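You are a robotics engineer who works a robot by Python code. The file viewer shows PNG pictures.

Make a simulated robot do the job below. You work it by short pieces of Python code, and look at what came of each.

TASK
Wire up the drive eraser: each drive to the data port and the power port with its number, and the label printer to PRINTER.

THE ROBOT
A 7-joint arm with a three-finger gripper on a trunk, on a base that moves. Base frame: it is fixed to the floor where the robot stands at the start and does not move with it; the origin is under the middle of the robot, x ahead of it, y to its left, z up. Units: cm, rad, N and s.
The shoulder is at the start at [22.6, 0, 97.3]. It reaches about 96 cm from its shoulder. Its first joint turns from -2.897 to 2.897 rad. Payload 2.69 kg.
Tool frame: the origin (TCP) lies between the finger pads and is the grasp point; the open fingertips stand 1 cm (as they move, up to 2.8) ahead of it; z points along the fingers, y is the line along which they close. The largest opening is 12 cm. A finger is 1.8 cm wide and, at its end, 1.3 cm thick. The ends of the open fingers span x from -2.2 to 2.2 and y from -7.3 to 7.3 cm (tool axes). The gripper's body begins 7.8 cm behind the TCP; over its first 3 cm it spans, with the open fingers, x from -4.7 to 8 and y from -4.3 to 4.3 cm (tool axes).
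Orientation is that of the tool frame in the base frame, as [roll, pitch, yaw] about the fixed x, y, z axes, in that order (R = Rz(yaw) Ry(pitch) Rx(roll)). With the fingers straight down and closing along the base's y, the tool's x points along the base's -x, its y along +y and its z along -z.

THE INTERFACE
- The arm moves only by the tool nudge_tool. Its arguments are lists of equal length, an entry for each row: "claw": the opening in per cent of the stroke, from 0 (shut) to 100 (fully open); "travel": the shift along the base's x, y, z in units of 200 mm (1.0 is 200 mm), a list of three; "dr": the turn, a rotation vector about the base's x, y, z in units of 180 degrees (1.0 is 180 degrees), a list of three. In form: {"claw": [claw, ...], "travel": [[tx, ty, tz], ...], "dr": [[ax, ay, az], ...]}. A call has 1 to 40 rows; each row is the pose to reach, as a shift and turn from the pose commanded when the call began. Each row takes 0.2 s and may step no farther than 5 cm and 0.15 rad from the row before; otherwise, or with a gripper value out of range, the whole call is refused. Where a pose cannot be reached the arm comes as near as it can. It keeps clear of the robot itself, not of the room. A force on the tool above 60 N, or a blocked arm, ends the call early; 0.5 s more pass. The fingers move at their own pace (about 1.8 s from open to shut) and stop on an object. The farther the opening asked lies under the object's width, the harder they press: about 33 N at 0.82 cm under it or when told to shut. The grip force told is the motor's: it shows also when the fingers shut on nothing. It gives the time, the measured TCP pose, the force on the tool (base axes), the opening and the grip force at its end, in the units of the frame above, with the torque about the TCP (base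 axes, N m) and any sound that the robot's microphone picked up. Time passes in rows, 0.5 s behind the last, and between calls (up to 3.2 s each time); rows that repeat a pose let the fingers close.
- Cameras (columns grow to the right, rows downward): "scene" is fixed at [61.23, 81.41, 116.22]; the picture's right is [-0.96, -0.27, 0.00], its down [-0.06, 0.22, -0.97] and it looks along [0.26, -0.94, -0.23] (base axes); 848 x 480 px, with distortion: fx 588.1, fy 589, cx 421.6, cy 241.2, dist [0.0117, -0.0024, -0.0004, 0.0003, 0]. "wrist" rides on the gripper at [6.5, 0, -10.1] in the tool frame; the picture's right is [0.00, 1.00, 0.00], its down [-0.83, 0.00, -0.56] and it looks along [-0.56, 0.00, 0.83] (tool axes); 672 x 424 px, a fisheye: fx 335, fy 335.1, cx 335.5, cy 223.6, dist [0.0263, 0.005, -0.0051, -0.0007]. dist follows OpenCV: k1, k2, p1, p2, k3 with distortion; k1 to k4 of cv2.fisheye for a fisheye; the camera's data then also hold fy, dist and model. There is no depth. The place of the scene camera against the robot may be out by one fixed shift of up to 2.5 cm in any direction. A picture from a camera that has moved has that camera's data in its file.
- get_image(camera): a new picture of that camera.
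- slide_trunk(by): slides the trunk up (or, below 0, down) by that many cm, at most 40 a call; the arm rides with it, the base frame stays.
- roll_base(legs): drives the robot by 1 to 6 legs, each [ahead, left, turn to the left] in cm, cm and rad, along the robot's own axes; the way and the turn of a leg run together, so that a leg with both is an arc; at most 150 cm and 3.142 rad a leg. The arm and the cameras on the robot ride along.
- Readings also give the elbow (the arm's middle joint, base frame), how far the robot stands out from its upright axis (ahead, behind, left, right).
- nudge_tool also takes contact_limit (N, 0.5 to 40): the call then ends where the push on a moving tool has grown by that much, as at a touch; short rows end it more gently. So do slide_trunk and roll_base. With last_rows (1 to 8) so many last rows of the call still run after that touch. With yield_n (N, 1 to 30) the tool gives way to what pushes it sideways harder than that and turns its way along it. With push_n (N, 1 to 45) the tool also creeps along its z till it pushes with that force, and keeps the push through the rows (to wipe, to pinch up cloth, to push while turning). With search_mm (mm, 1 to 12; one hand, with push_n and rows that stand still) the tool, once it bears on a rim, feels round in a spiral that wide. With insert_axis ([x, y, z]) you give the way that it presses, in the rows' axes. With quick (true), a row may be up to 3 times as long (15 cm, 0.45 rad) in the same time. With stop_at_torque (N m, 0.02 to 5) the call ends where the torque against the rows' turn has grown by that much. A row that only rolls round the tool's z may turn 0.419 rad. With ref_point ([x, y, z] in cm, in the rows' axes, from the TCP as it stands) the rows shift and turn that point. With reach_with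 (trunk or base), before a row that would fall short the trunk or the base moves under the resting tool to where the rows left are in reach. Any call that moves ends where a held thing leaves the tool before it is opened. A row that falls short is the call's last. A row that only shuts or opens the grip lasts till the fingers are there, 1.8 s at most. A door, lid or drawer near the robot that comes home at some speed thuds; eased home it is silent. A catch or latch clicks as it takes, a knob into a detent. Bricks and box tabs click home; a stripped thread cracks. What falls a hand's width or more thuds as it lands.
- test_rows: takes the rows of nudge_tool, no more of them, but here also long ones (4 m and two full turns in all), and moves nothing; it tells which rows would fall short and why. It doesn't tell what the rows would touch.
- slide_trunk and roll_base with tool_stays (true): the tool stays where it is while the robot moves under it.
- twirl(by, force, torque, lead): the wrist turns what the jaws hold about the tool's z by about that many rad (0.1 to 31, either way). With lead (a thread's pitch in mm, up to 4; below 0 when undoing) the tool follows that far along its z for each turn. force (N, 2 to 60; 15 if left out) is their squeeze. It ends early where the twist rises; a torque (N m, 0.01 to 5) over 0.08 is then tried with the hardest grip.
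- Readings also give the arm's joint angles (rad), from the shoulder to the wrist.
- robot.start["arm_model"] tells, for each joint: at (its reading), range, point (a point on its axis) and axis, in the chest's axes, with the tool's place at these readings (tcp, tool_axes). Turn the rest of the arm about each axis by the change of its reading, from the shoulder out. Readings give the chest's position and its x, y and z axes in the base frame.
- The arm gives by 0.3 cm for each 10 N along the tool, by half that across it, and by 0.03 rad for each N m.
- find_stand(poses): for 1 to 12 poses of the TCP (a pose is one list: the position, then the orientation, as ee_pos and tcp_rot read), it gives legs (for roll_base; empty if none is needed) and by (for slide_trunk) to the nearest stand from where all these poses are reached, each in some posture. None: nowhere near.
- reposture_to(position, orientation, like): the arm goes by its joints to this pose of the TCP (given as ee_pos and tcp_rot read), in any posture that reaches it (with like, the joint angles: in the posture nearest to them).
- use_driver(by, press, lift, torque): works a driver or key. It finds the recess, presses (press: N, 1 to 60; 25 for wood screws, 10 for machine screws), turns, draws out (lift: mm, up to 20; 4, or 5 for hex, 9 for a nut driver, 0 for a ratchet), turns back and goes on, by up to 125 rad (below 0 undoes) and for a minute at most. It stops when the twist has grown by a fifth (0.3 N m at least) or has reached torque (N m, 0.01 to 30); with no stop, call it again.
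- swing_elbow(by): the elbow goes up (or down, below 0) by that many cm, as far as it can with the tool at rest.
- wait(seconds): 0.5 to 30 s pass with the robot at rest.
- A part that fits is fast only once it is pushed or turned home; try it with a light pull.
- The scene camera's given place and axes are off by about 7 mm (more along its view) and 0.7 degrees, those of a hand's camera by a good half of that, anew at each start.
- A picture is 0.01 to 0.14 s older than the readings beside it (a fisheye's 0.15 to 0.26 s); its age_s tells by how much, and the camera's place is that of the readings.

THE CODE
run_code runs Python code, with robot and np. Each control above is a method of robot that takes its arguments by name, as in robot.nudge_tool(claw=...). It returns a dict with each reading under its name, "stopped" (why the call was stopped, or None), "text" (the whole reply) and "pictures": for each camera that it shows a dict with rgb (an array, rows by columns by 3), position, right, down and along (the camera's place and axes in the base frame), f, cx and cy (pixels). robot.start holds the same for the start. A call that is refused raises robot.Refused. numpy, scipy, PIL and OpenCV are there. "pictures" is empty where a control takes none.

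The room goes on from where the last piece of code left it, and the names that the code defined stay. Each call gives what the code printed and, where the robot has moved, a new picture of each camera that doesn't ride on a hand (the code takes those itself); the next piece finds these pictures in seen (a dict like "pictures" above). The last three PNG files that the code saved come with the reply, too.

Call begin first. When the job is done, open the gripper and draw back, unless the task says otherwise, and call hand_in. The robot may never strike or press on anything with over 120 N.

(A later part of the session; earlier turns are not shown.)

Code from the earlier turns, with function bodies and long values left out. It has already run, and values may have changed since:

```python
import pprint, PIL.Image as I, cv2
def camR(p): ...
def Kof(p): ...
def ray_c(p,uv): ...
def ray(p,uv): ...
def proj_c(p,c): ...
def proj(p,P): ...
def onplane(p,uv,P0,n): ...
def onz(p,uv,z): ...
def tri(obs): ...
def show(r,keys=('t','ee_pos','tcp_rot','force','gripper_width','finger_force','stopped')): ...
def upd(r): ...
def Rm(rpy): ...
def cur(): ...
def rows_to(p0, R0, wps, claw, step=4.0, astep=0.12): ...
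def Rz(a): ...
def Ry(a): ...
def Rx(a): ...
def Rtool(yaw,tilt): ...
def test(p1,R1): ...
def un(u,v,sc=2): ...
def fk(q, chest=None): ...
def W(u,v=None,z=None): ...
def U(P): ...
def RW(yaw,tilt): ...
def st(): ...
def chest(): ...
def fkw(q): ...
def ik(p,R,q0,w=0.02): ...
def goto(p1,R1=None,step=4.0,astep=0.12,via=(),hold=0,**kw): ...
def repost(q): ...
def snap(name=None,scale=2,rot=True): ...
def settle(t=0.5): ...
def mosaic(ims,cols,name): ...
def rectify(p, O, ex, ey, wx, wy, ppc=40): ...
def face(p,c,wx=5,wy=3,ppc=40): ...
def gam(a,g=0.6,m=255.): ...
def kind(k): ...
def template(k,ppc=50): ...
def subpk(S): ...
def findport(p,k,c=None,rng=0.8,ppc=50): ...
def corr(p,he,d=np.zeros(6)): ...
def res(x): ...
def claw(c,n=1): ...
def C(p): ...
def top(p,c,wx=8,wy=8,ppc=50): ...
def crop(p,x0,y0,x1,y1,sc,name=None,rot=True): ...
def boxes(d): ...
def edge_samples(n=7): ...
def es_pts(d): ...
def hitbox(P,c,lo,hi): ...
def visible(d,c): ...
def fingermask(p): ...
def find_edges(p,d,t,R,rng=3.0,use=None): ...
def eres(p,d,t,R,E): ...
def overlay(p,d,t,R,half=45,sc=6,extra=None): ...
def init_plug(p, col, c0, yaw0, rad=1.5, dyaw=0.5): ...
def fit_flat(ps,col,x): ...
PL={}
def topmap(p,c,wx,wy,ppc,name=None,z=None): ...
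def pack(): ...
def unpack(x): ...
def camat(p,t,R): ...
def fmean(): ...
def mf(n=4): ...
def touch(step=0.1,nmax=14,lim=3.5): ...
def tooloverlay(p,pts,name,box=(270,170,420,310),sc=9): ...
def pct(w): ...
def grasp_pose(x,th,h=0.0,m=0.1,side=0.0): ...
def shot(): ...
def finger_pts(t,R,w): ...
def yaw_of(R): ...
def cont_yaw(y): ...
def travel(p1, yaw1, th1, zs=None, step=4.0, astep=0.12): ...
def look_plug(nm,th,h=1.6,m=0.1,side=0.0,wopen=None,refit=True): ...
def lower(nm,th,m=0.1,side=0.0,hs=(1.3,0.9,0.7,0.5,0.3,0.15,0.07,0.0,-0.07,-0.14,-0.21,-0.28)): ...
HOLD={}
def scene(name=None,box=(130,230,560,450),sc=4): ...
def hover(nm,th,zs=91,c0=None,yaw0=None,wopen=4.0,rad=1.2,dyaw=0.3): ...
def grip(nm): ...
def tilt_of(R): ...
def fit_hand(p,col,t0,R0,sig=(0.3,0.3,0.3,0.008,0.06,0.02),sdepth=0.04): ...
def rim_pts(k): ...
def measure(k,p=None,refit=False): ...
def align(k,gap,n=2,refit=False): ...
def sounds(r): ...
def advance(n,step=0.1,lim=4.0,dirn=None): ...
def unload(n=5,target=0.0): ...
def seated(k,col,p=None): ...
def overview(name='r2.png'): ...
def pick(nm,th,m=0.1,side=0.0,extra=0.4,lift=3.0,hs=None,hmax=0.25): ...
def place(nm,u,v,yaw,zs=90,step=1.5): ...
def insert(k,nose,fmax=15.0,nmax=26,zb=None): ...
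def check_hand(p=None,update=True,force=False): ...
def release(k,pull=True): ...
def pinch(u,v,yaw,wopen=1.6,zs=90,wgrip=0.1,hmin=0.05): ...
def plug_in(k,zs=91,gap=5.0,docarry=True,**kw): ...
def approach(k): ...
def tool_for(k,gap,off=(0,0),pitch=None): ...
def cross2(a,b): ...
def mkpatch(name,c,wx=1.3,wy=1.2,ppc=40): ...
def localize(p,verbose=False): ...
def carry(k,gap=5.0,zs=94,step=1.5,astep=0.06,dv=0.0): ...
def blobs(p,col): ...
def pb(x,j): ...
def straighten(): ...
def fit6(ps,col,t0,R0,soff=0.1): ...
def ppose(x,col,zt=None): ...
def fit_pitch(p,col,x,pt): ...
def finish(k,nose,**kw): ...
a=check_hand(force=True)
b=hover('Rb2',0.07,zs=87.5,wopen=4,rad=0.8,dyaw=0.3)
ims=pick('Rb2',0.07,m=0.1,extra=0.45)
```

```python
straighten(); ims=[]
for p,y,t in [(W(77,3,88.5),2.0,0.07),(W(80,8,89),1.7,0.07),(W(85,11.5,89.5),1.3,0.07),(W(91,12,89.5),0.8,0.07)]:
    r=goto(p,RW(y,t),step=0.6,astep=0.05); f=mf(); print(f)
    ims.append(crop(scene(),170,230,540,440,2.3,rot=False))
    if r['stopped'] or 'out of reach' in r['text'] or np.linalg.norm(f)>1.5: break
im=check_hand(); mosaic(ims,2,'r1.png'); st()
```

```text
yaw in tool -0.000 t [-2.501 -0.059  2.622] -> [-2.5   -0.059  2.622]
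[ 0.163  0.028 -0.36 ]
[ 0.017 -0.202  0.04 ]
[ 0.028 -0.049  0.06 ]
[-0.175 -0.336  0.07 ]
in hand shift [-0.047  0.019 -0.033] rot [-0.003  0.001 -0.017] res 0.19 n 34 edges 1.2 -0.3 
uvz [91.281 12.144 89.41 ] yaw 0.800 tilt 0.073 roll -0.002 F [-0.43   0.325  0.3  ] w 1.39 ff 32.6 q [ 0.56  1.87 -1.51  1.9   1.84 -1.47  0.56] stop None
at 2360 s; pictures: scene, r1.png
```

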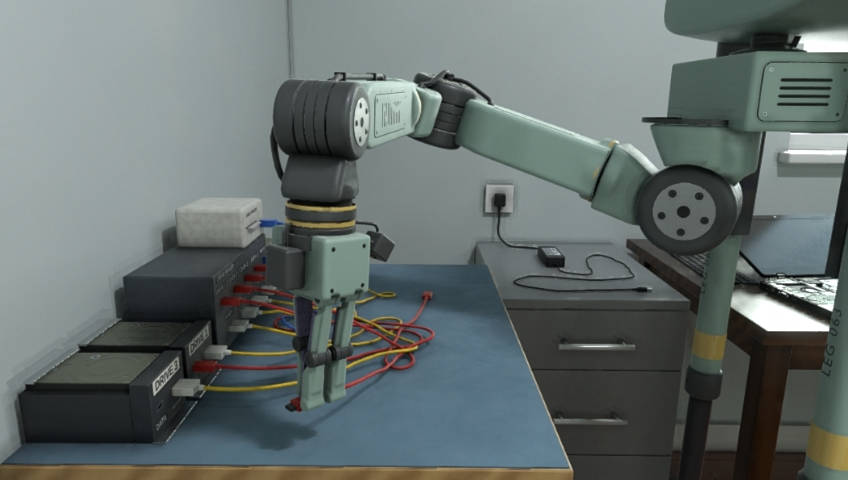

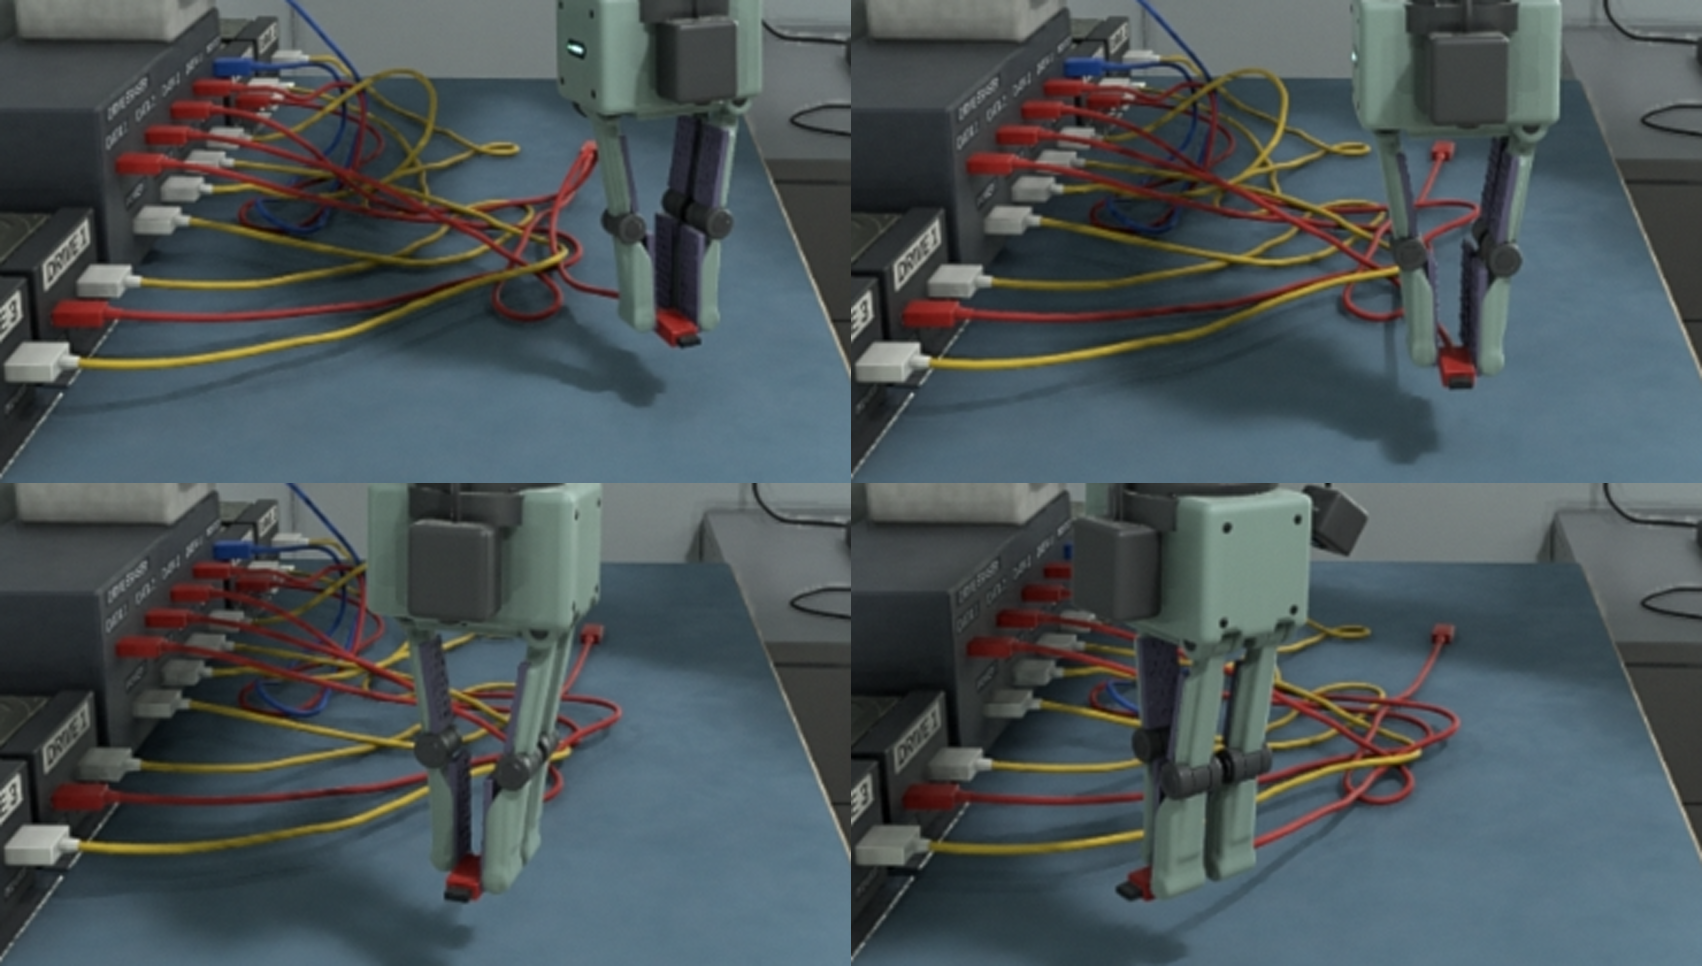

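```python
ims=[]
for p,y,t in [(W(96,14,89),0.5,0.07),(W(100,15,88.5),0.25,0.07)]:
    r=goto(p,RW(y,t),step=0.5,astep=0.05); f=mf(); print(f)
    ims.append(crop(scene(),170,230,540,440,2.3,rot=False))
    if r['stopped'] or 'out of reach' in r['text'] or np.linalg.norm(f)>1.5: break
else:
    check_hand(); carry('D3d',gap=4.5,zs=88.5,step=0.6)
ims.append(crop(scene(),170,230,540,440,2.3,rot=False))
im=check_hand(); mosaic(ims,2,'r1.png'); snap('r2.png'); I.fromarray(im).save('r3.png')
```

```text
[-0.261 -0.271 -0.35 ]
[-0.111  0.124  0.23 ]
in hand shift [-0.029  0.004 -0.027] rot [-0.002  0.044 -0.004] res 0.23 n 34 edges 1.3 -0.1 MOVED
uvz [99.552 10.505 88.4  ] yaw 0.004 tilt 0.122 roll 0.005 F [-0.255 -0.552 -0.3  ] w 1.39 ff 32.9 q [ 0.49  1.9  -1.62  1.68  1.78 -1.43  1.19] stop None
F [-0.126 -0.235 -0.34 ]
uvz [99.398 10.547 87.55 ] yaw 0.004 tilt 0.122 roll 0.004 F [ 0.553  0.886 -0.2  ] w 1.39 ff 33.3 q [ 0.49  1.9  -1.65  1.69  1.77 -1.41  1.19] stop None
in hand shift [-0.033 -0.01  -0.015] rot [-0.     0.041 -0.011] res 0.26 n 29 edges 1.1 -0.9
at 2371 s; pictures: scene, r1.png, r2.png, r3.png
```

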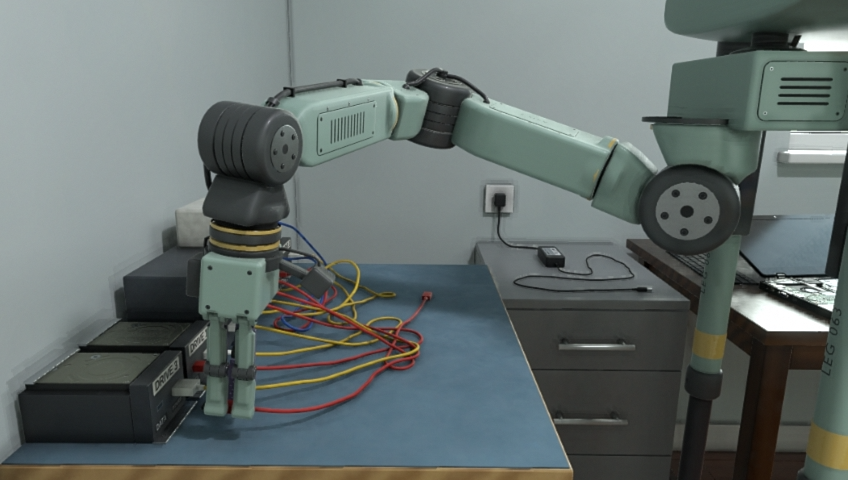

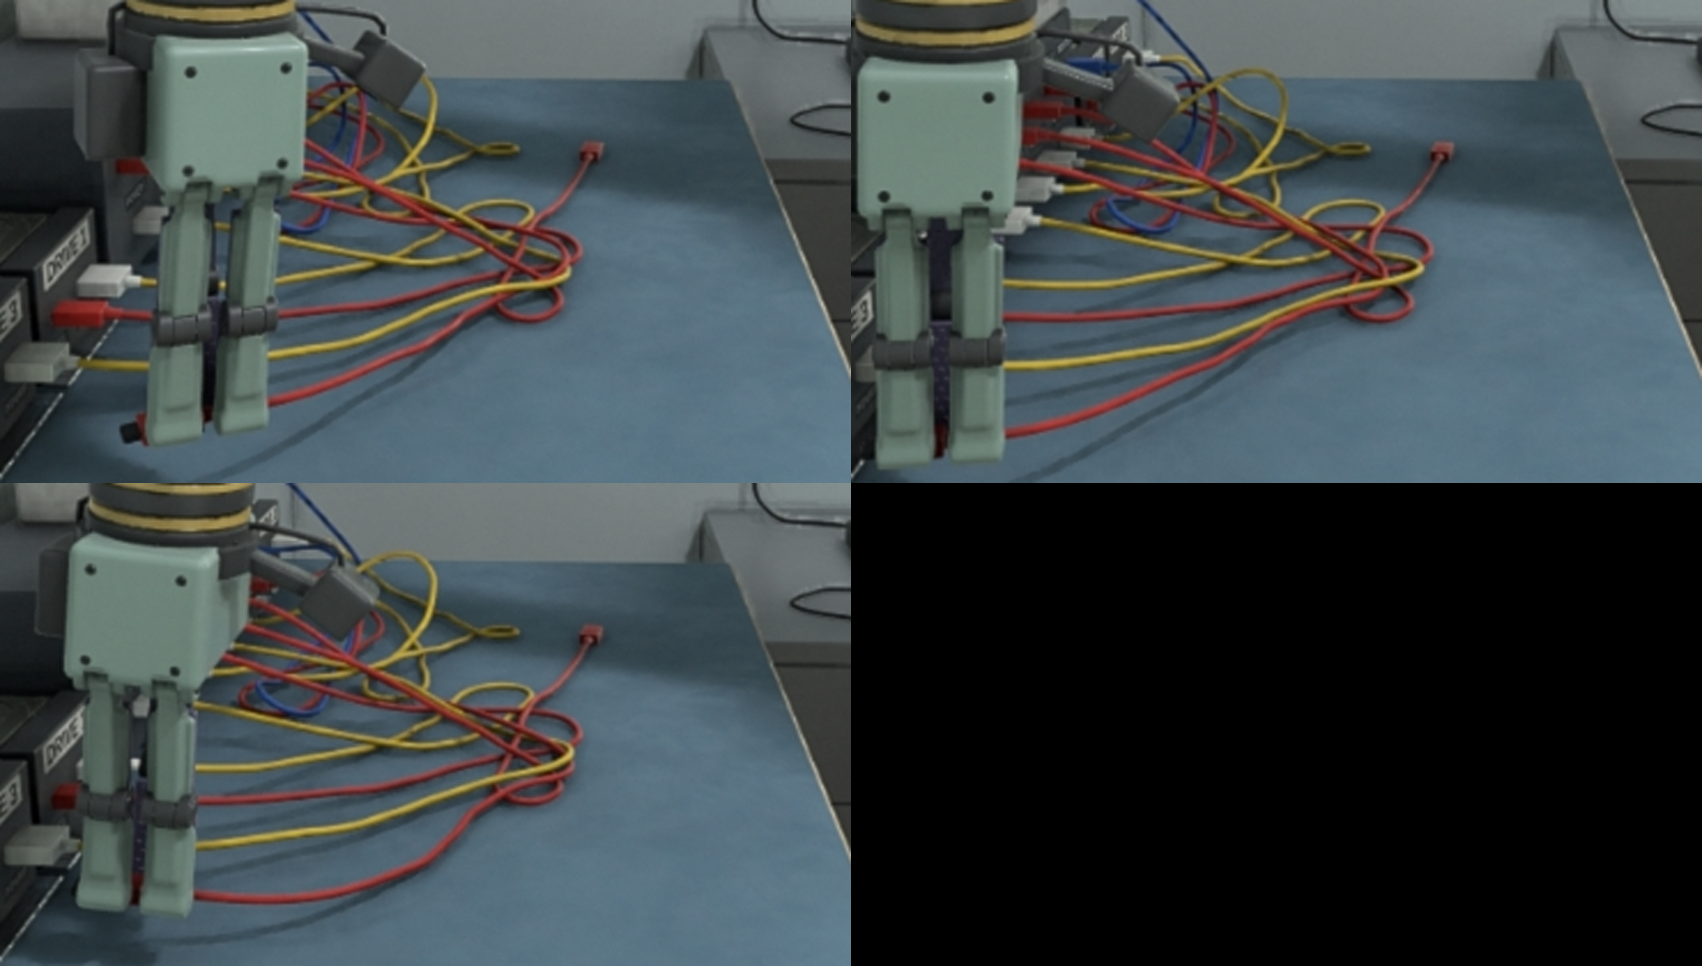

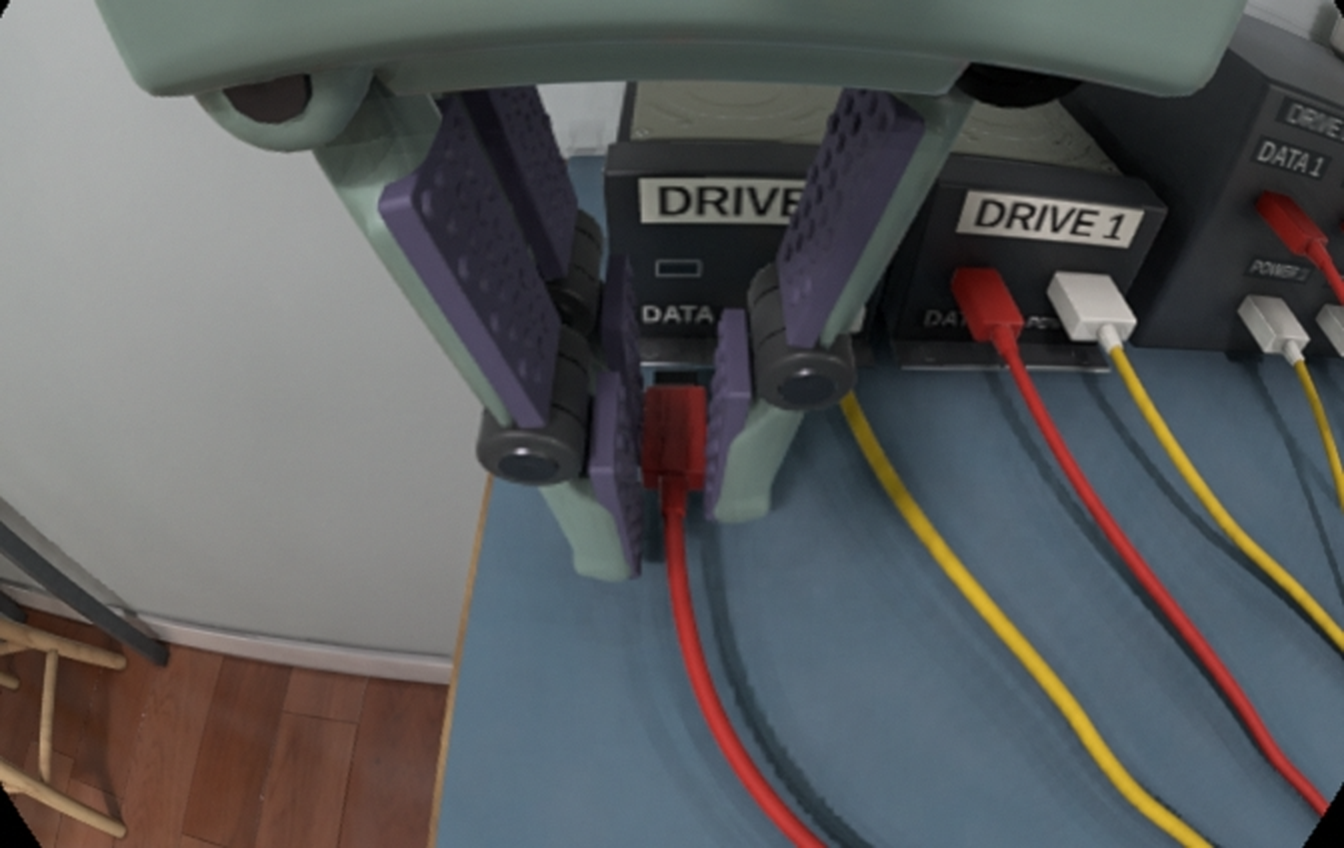

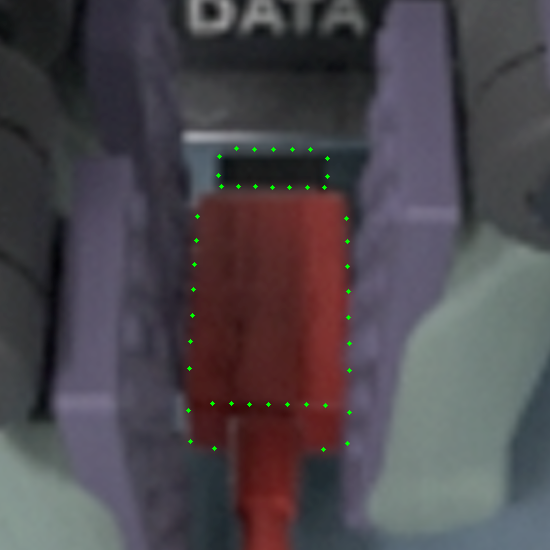

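```python
HOLD['t0']=HOLD['t0']+HOLD['R0']@[-0.035,0,0]; HOLD.pop('ref',None); check_hand(); print(HOLD['ref'])
goto(*tool_for('D3d',3.0),step=0.5)
ok=plug_in('D3d',docarry=False); print(ok)
```

```text
in hand shift [-0.011 -0.01   0.   ] rot [ 0.     0.038 -0.011] res 0.28 n 31 edges 0.0 0.0 
(np.float64(0.7135302457309649), np.float64(0.3382082017323995))
in hand shift [-0.019 -0.005 -0.003] rot [ 0.001  0.051 -0.009] res 0.22 n 24 edges 0.1 -0.1 
in hand shift [-0.019 -0.022  0.003] rot [ 0.     0.048 -0.016] res 0.23 n 28 edges 0.2 -0.1 
  loc D3d tD3d tD1d tD1p d [-0.09   0.031 -0.077] res 0.8
  nose-port [-1.221  0.049 -0.039] ang [ 0.005 -0.008  0.003] tool-cmd [ 0.36   0.026 -0.065]
  loc D3d tD3d tD1d tD1p d [ 0.039  0.012 -0.064] res 1.0
  nose-port [-1.053  0.011  0.042] ang [-0.004  0.001 -0.005] tool-cmd [ 0.309  0.063 -0.021]
  loc tD3d tD1d tD1p d [-0.109  0.075 -0.05 ] res 0.4
  nose-port [-0.313 -0.11  -0.102] ang [-0.005  0.     0.003] tool-cmd [ 0.347 -0.046 -0.121]
  loc tD3d tD1d tD1p d [ 0.016 -0.06   0.077] res 0.4
  nose-port [-0.254  0.024  0.071] ang [ 0.004  0.002 -0.005] tool-cmd [ 0.299 -0.017 -0.043]
-0.25:(0.1 -0.1 -0.4) -0.15:(-1.0 -0.4 -0.3) -0.12:(-1.8 -0.3 -0.3) -0.01:(-2.4 -1.4 -0.4) 0.02:(-3.0 -0.5 -0.3) -0.09:(-5.2 -0.6 -0.2) -0.08:(-6.2 -1.0 1.1) 0.07:(-7.5 -1.4 1.5) 0.08:(-6.5 -1.0 -0.3) 0.10:(-8.0 -0.1 -0.3) 0.23:(-9.5 0.1 -0.2) 0.26:(-10.2 0.0 -0.5) 0.27:(-10.6 -1.3 0.1) 0.18:(-12.1 -0.3 -0.3) 0.68:(-9.0 -1.0 -0.7)['heard: snap'] 0.72:(-10.8 -1.3 -0.1) 0.72:(-11.3 0.4 -0.5) 0.66:(-13.4 -0.1 -0.3)
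SNAP
  loc tD1d tD1p d [-0.013  0.051 -0.022] res 0.3
  nose-port [ 0.729  0.021 -0.015] ang [ 0.002  0.017 -0.   ] tool-cmd [-0.122  0.111 -0.046]
unloaded [-0.572  2.8   -0.78 ]
pull [ 2.572  0.686 -0.2  ] moved -0.01 []
re-pressed [-7.849 -1.182  0.75 ] unloaded [-0.31  0.23 -0.24]
uvz [102.958  10.601  90.57 ] yaw 0.005 tilt 0.079 roll 0.003 F [-0.237  0.272 -0.3  ] w 2.0 ff 0.1 q [ 0.43  1.89 -1.62  1.49  1.83 -1.51  1.06] stop None
  loc tD3d tD1d tD1p d [-0.082 -0.026  0.017] res 1.1
D3d body front vs face (u,v) [-0.016 -0.038] n 29
True
at 2429 s; pictures: scene, r1.png
```

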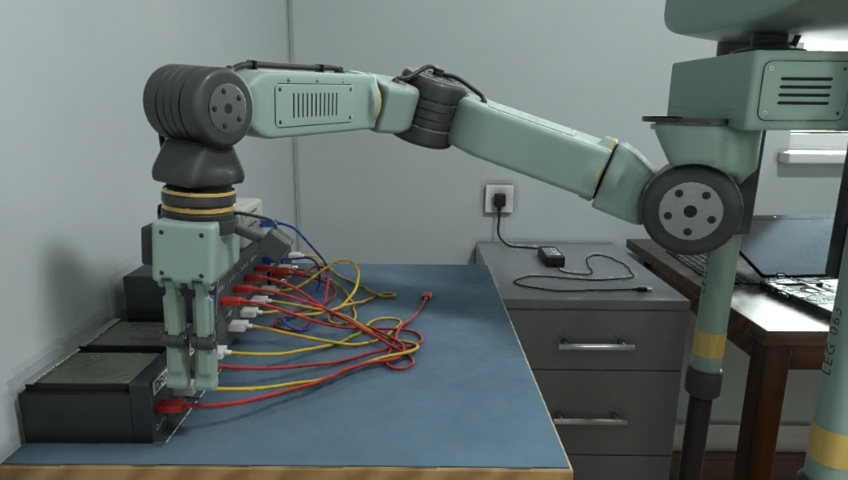

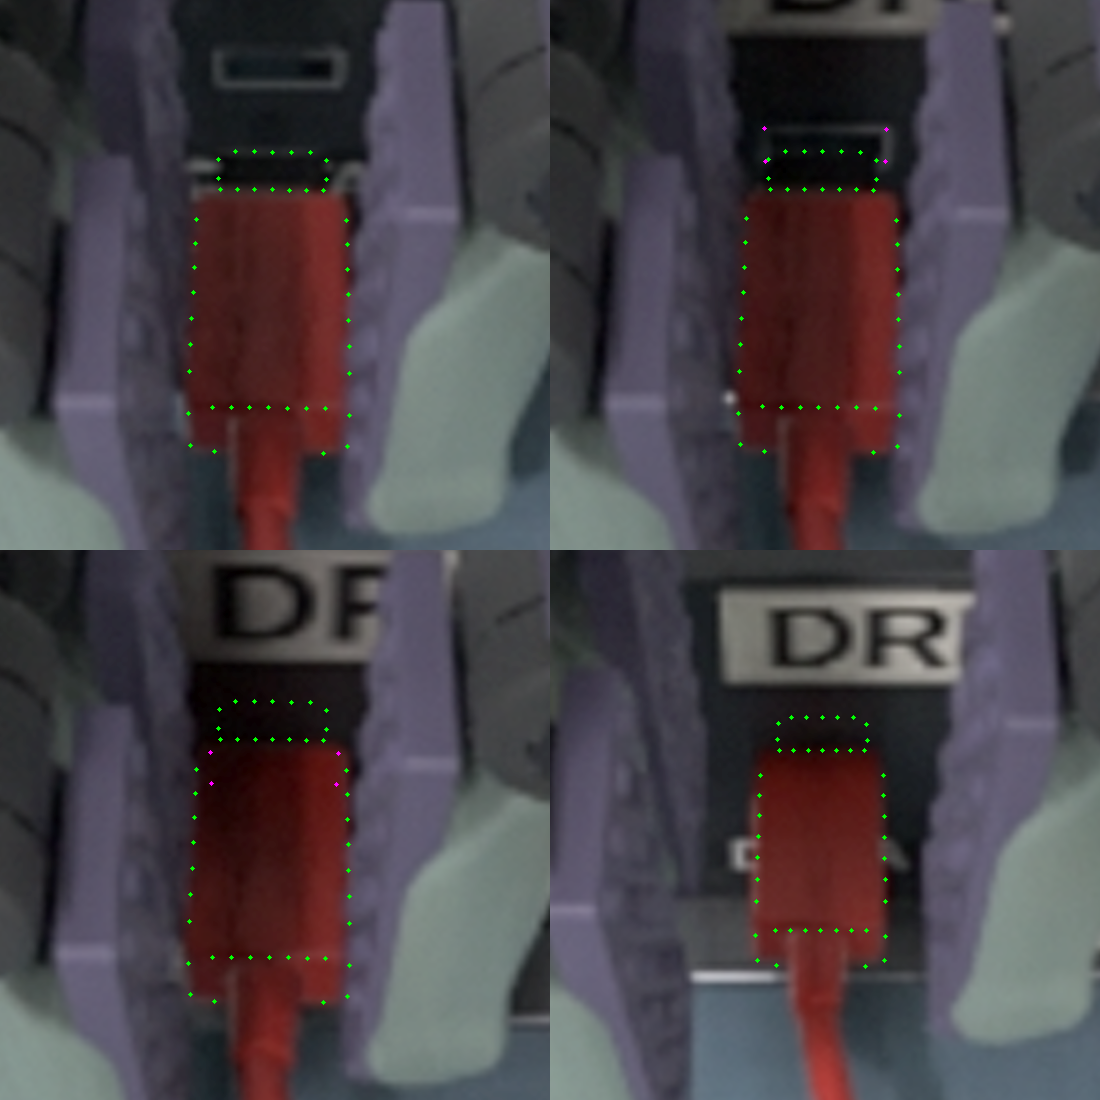

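```python
ps=overview('r2.png'); ims=[]
for (u,v,yaw) in ((85,-10,0.0),(85,-10,1.57)):
    travel(W(u-2.5*np.cos(yaw),v-2.5*np.sin(yaw),93),yaw,0.0,zs=95); p=shot()
    uv=proj(p['world'],W(u,v,83)[None])[0]; x,y=672-uv[0],424-uv[1]
    ims.append(crop(p,int(x-140),int(y-110),int(x+140),int(y+110),3.1))
st(); mosaic(ims,2,'r1.png')
```

```text
uvz [ 85.381 -12.44   93.   ] yaw 1.573 tilt 0.007 roll 0.001 F [-1.298 -0.578  0.   ] w 12.0 ff 0.1 q [ 1.22  1.75 -1.26  2.16  1.9  -1.71 -0.57] stop None
at 2444 s; pictures: scene, r2.png, r1.png
```

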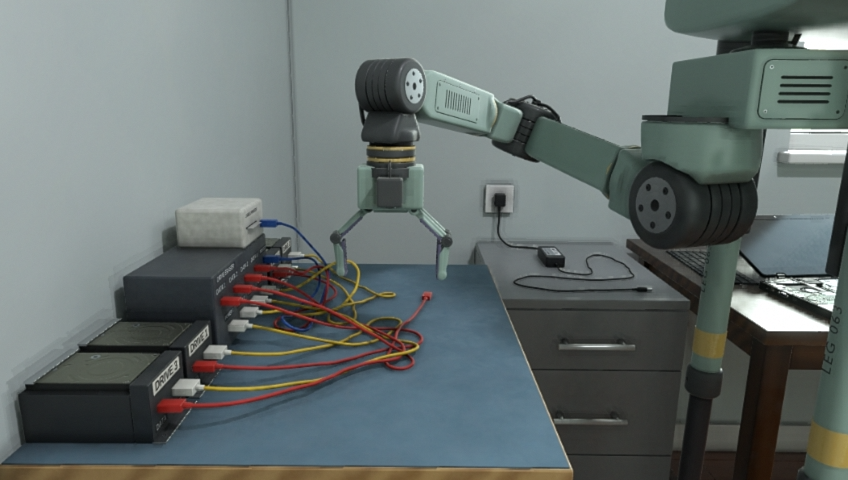

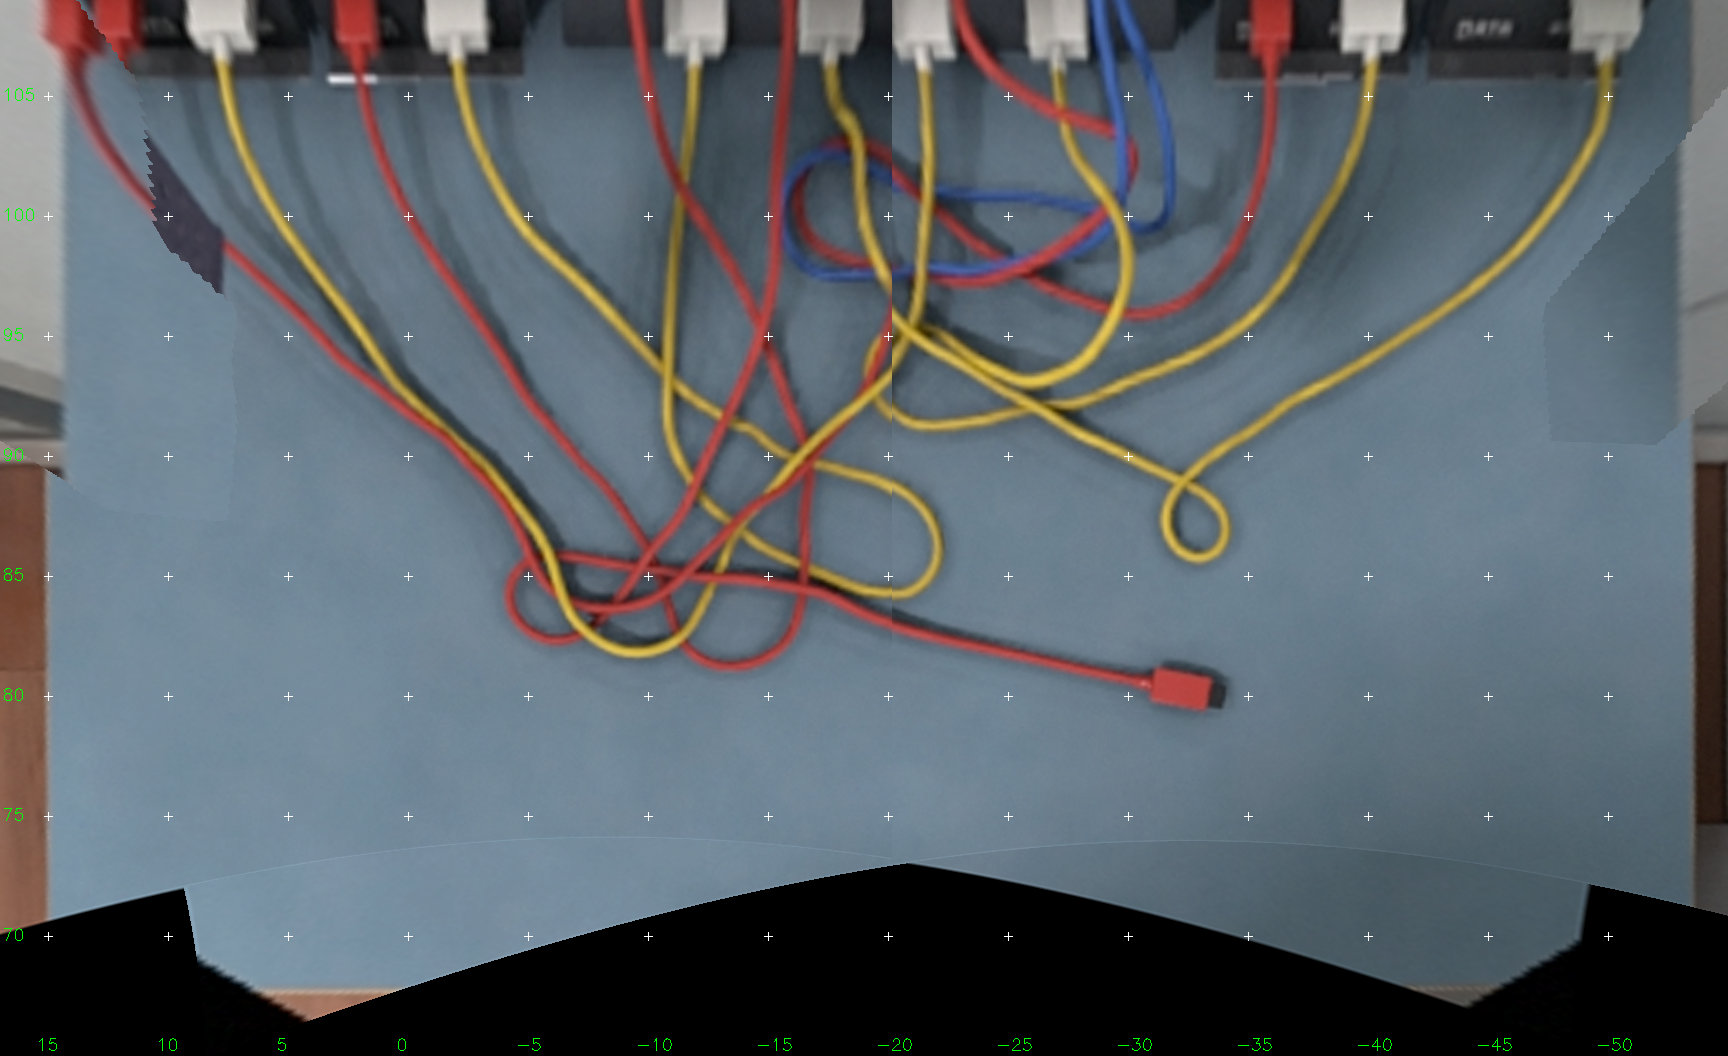

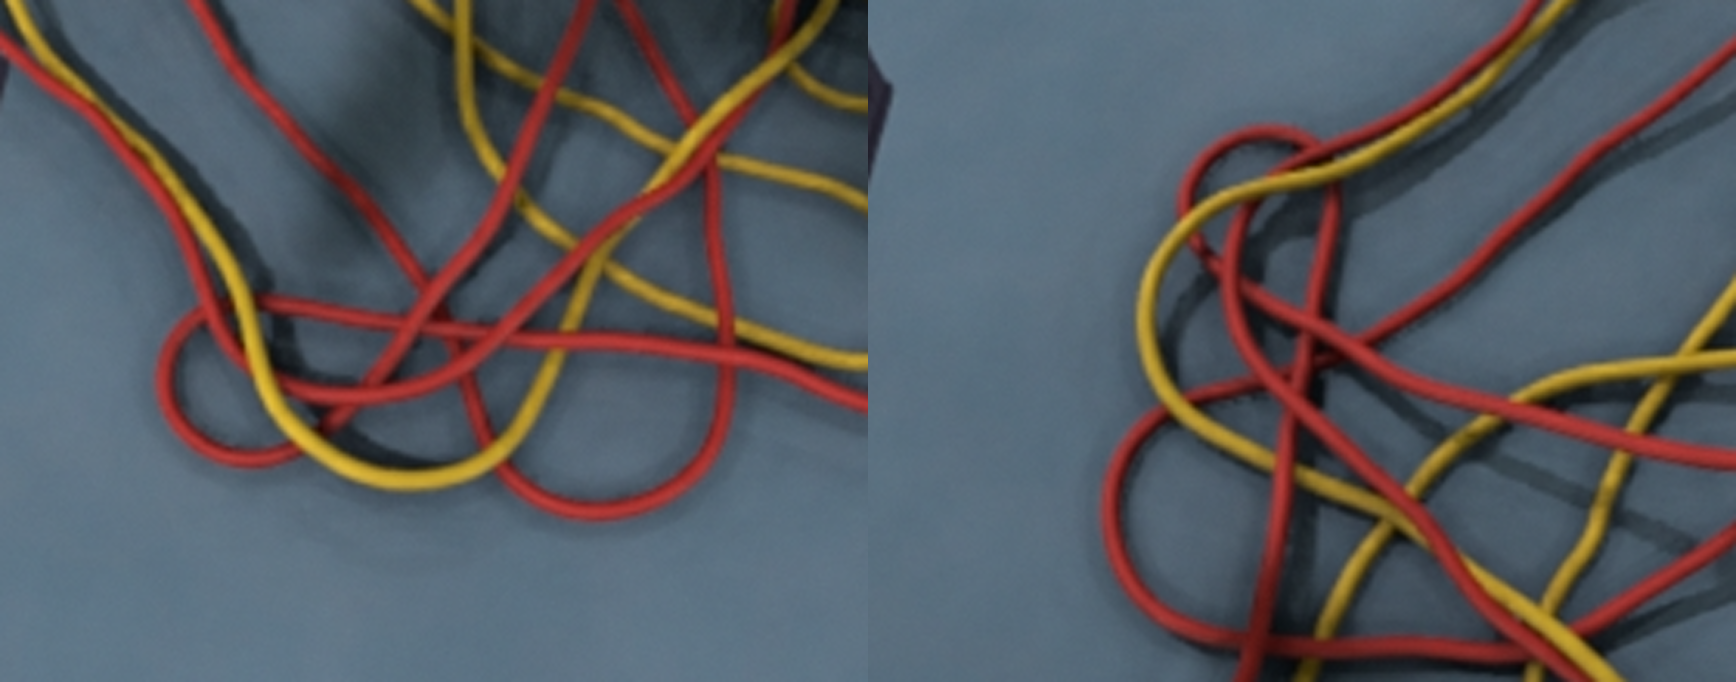

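```python
im=hover('Rc1',0.07,zs=94,c0=(80.2,-32.2),yaw0=-1.72,wopen=4,rad=0.8,dyaw=0.25); y=fit_pitch(shot(),'r',PL['Rc1'][1],0.02)
I.fromarray(im).save('r2.png')
if abs(y[3]-0.03)<0.05:
    ims=pick('Rc1',0.07,m=0.1,extra=0.45); mosaic(ims,2,'r1.png')
```

```text
Rc1 guess [ 80.022 -33.382  -1.72 ] init [ 79.635 -33.213  -1.77 ] 0.92 fit [ 79.652 -33.227  -1.753] res 0.31 n 42
Rc1 was [ 79.652 -33.227  -1.753] now [ 79.633 -33.293  -1.754] res 0.31 n 39
uvz [ 80.544 -30.556  86.77 ] yaw -1.748 tilt 0.071 roll 0.003 F [0.316 0.017 0.4  ] w 3.95 ff 0.0 q [ 1.69  1.83 -1.48  2.19  1.78 -1.53  2.27] stop None
fit_pitch [ 79.627 -33.266  -1.755   0.016] res 0.24 n 39
touch at h=-0.07 [ 0.18  -0.329  1.61 ]
Rc1 was [ 79.633 -33.293  -1.754] now [ 79.664 -33.319  -1.765] res 0.34 n 37
uvz [ 80.536 -30.813  84.98 ] yaw -1.768 tilt 0.073 roll 0.003 F [-0.483 -1.008  0.9  ] w 1.38 ff 30.7 q [ 1.68  1.81 -1.52  2.2   1.74 -1.52  2.3 ] stop None
gripped [ 79.667 -33.334  -1.796] f [-0.157  0.147 -0.31 ] in tool [-2.424 -0.039  2.605] res 0.16 n 30
uvz [ 80.652 -30.689  88.1  ] yaw -1.768 tilt 0.073 roll 0.003 F [-0.316 -0.017 -0.6  ] w 1.38 ff 30.1 q [ 1.69  1.84 -1.45  2.18  1.8  -1.56  2.28] stop None
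in hand shift [-0.023 -0.004 -0.031] rot [-0.003 -0.002  0.002] res 0.28 n 34 edges 0.0 0.0
at 2479 s; pictures: scene, r2.png, r1.png
```

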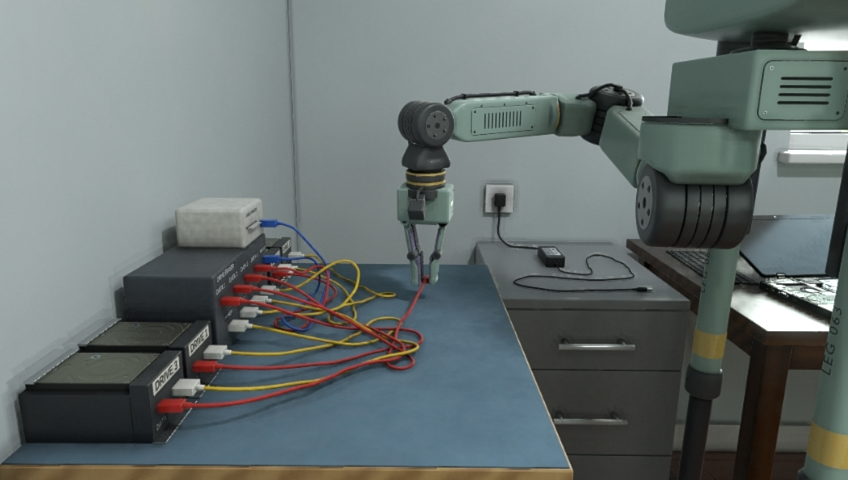

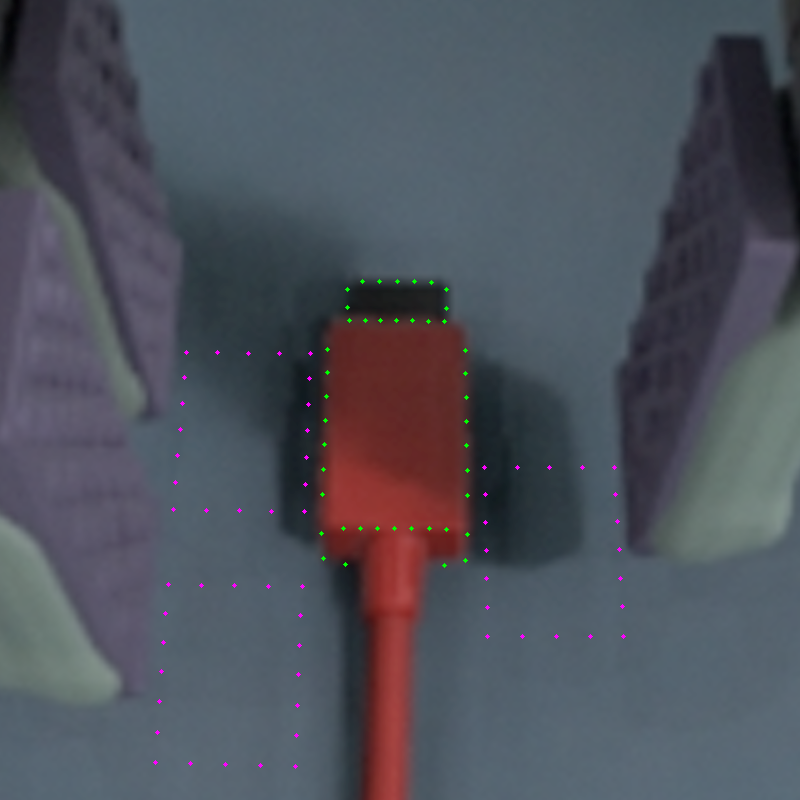

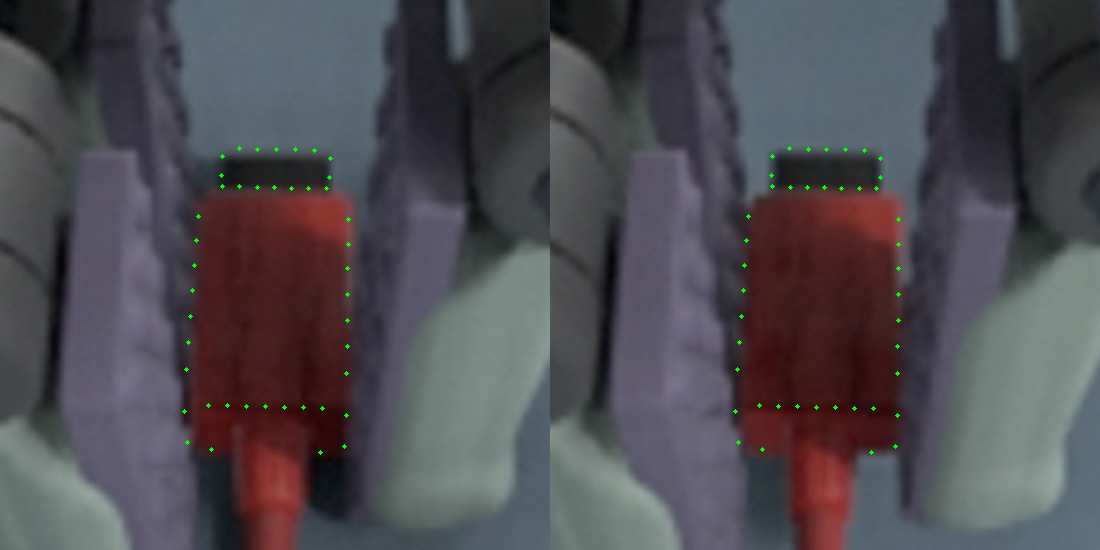

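```python
straighten(); ims=[]
for p,y,t in [(W(81.5,-36,89.5),-1.65,0.07),(W(83,-41,90),-1.55,0.07),(W(86,-45,90.5),-1.4,0.07),(W(91,-46.5,90.5),-1.1,0.07)]:
    r=goto(p,RW(y,t),step=0.5,astep=0.05); f=mf(); print(f)
    ims.append(crop(scene(),190,225,490,405,2.8,rot=False))
    if r['stopped'] or 'out of reach' in r['text'] or np.linalg.norm(f)>1.3: break
im=check_hand(); mosaic(ims,2,'r1.png'); st()
```

```text
yaw in tool -0.027 t [-2.424 -0.043  2.605] -> [-2.425 -0.017  2.605]
[ 0.007  0.558 -0.22 ]
[-0.091  0.046 -0.2  ]
[ 0.12   0.174 -0.32 ]
[-0.161  0.168 -0.35 ]
in hand shift [-0.012 -0.033 -0.017] rot [-0.001  0.039 -0.006] res 0.14 n 29 edges 0.1 0.3 
uvz [ 91.348 -46.478  90.42 ] yaw -1.101 tilt 0.074 roll -0.003 F [-0.017  0.316 -0.4  ] w 1.38 ff 30.1 q [ 1.49  1.77 -1.49  1.52  1.7  -1.63  1.16] stop None
at 2494 s; pictures: scene, r1.png
```

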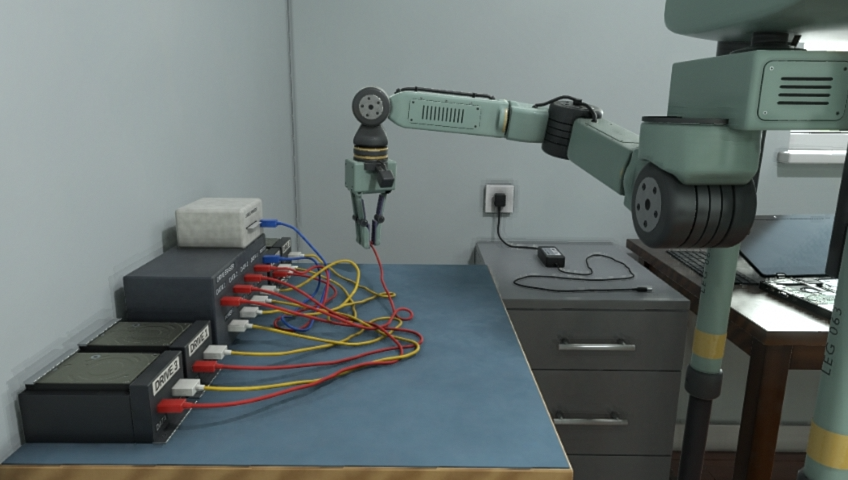

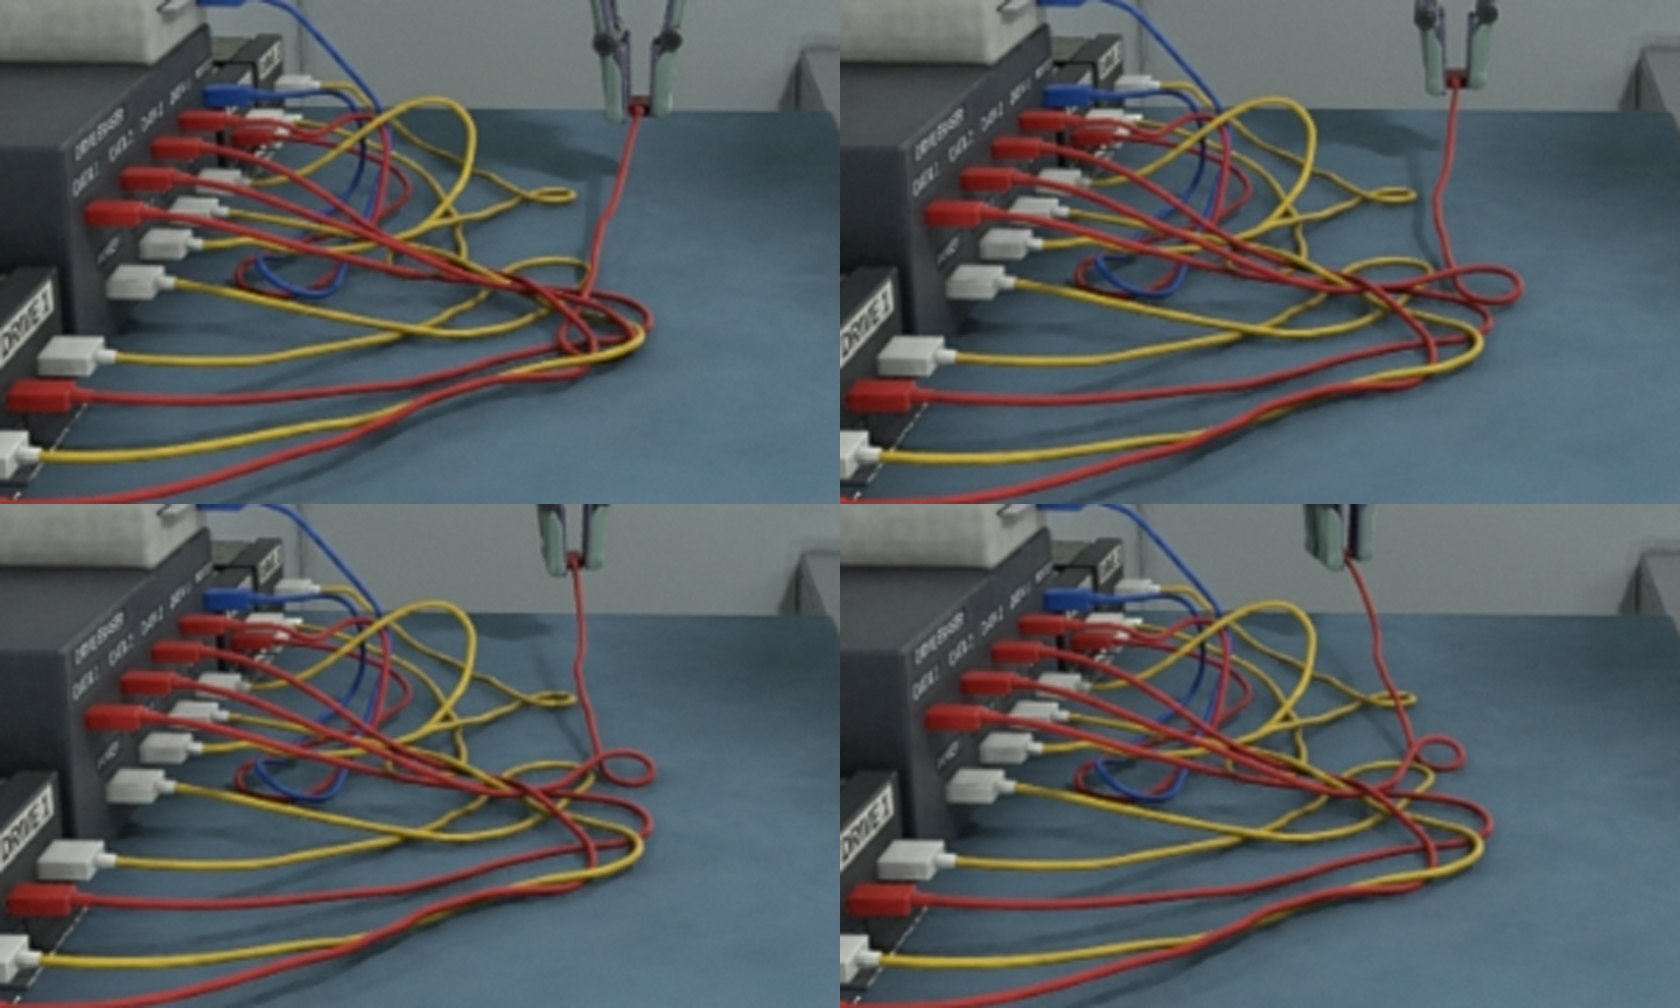

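```python
ims=[]
for p,y,t in [(W(96,-47,90.5),-0.7,0.07),(W(100,-47,90),-0.3,0.07)]:
    r=goto(p,RW(y,t),step=0.5,astep=0.05); f=mf(); print(f)
    ims.append(crop(scene(),190,225,490,405,2.8,rot=False))
    if r['stopped'] or 'out of reach' in r['text'] or np.linalg.norm(f)>1.3: break
else:
    check_hand(); carry('D2d',gap=4.0,zs=90,step=0.6)
ims.append(crop(scene(),190,225,490,405,2.8,rot=False))
im=check_hand(); mosaic(ims,2,'r1.png'); snap('r2.png'); I.fromarray(im).save('r3.png')
```

```text
[-0.059  0.203 -0.1  ]
[-0.27   0.416  0.03 ]
in hand shift [-0.018 -0.043 -0.016] rot [ 0.001  0.043 -0.005] res 0.34 n 27 edges 0.2 0.5 
uvz [100.309 -44.49   89.87 ] yaw 0.016 tilt 0.077 roll -0.003 F [ 0.623  0.763 -0.8  ] w 1.43 ff 29.9 q [ 1.25  1.72 -1.47  1.24  1.67 -1.63 -0.  ] stop None
F [ 0.302  0.042 -0.18 ]
uvz [100.323 -44.629  87.55 ] yaw 0.015 tilt 0.077 roll -0.002 F [-0.088 -0.702 -0.4  ] w 1.43 ff 30.0 q [ 1.26  1.68 -1.48  1.25  1.65 -1.61  0.  ] stop None
in hand shift [-0.014 -0.042 -0.008] rot [-0.001  0.042 -0.003] res 0.22 n 32 edges 0.2 0.8
at 2506 s; pictures: scene, r1.png, r2.png, r3.png
```

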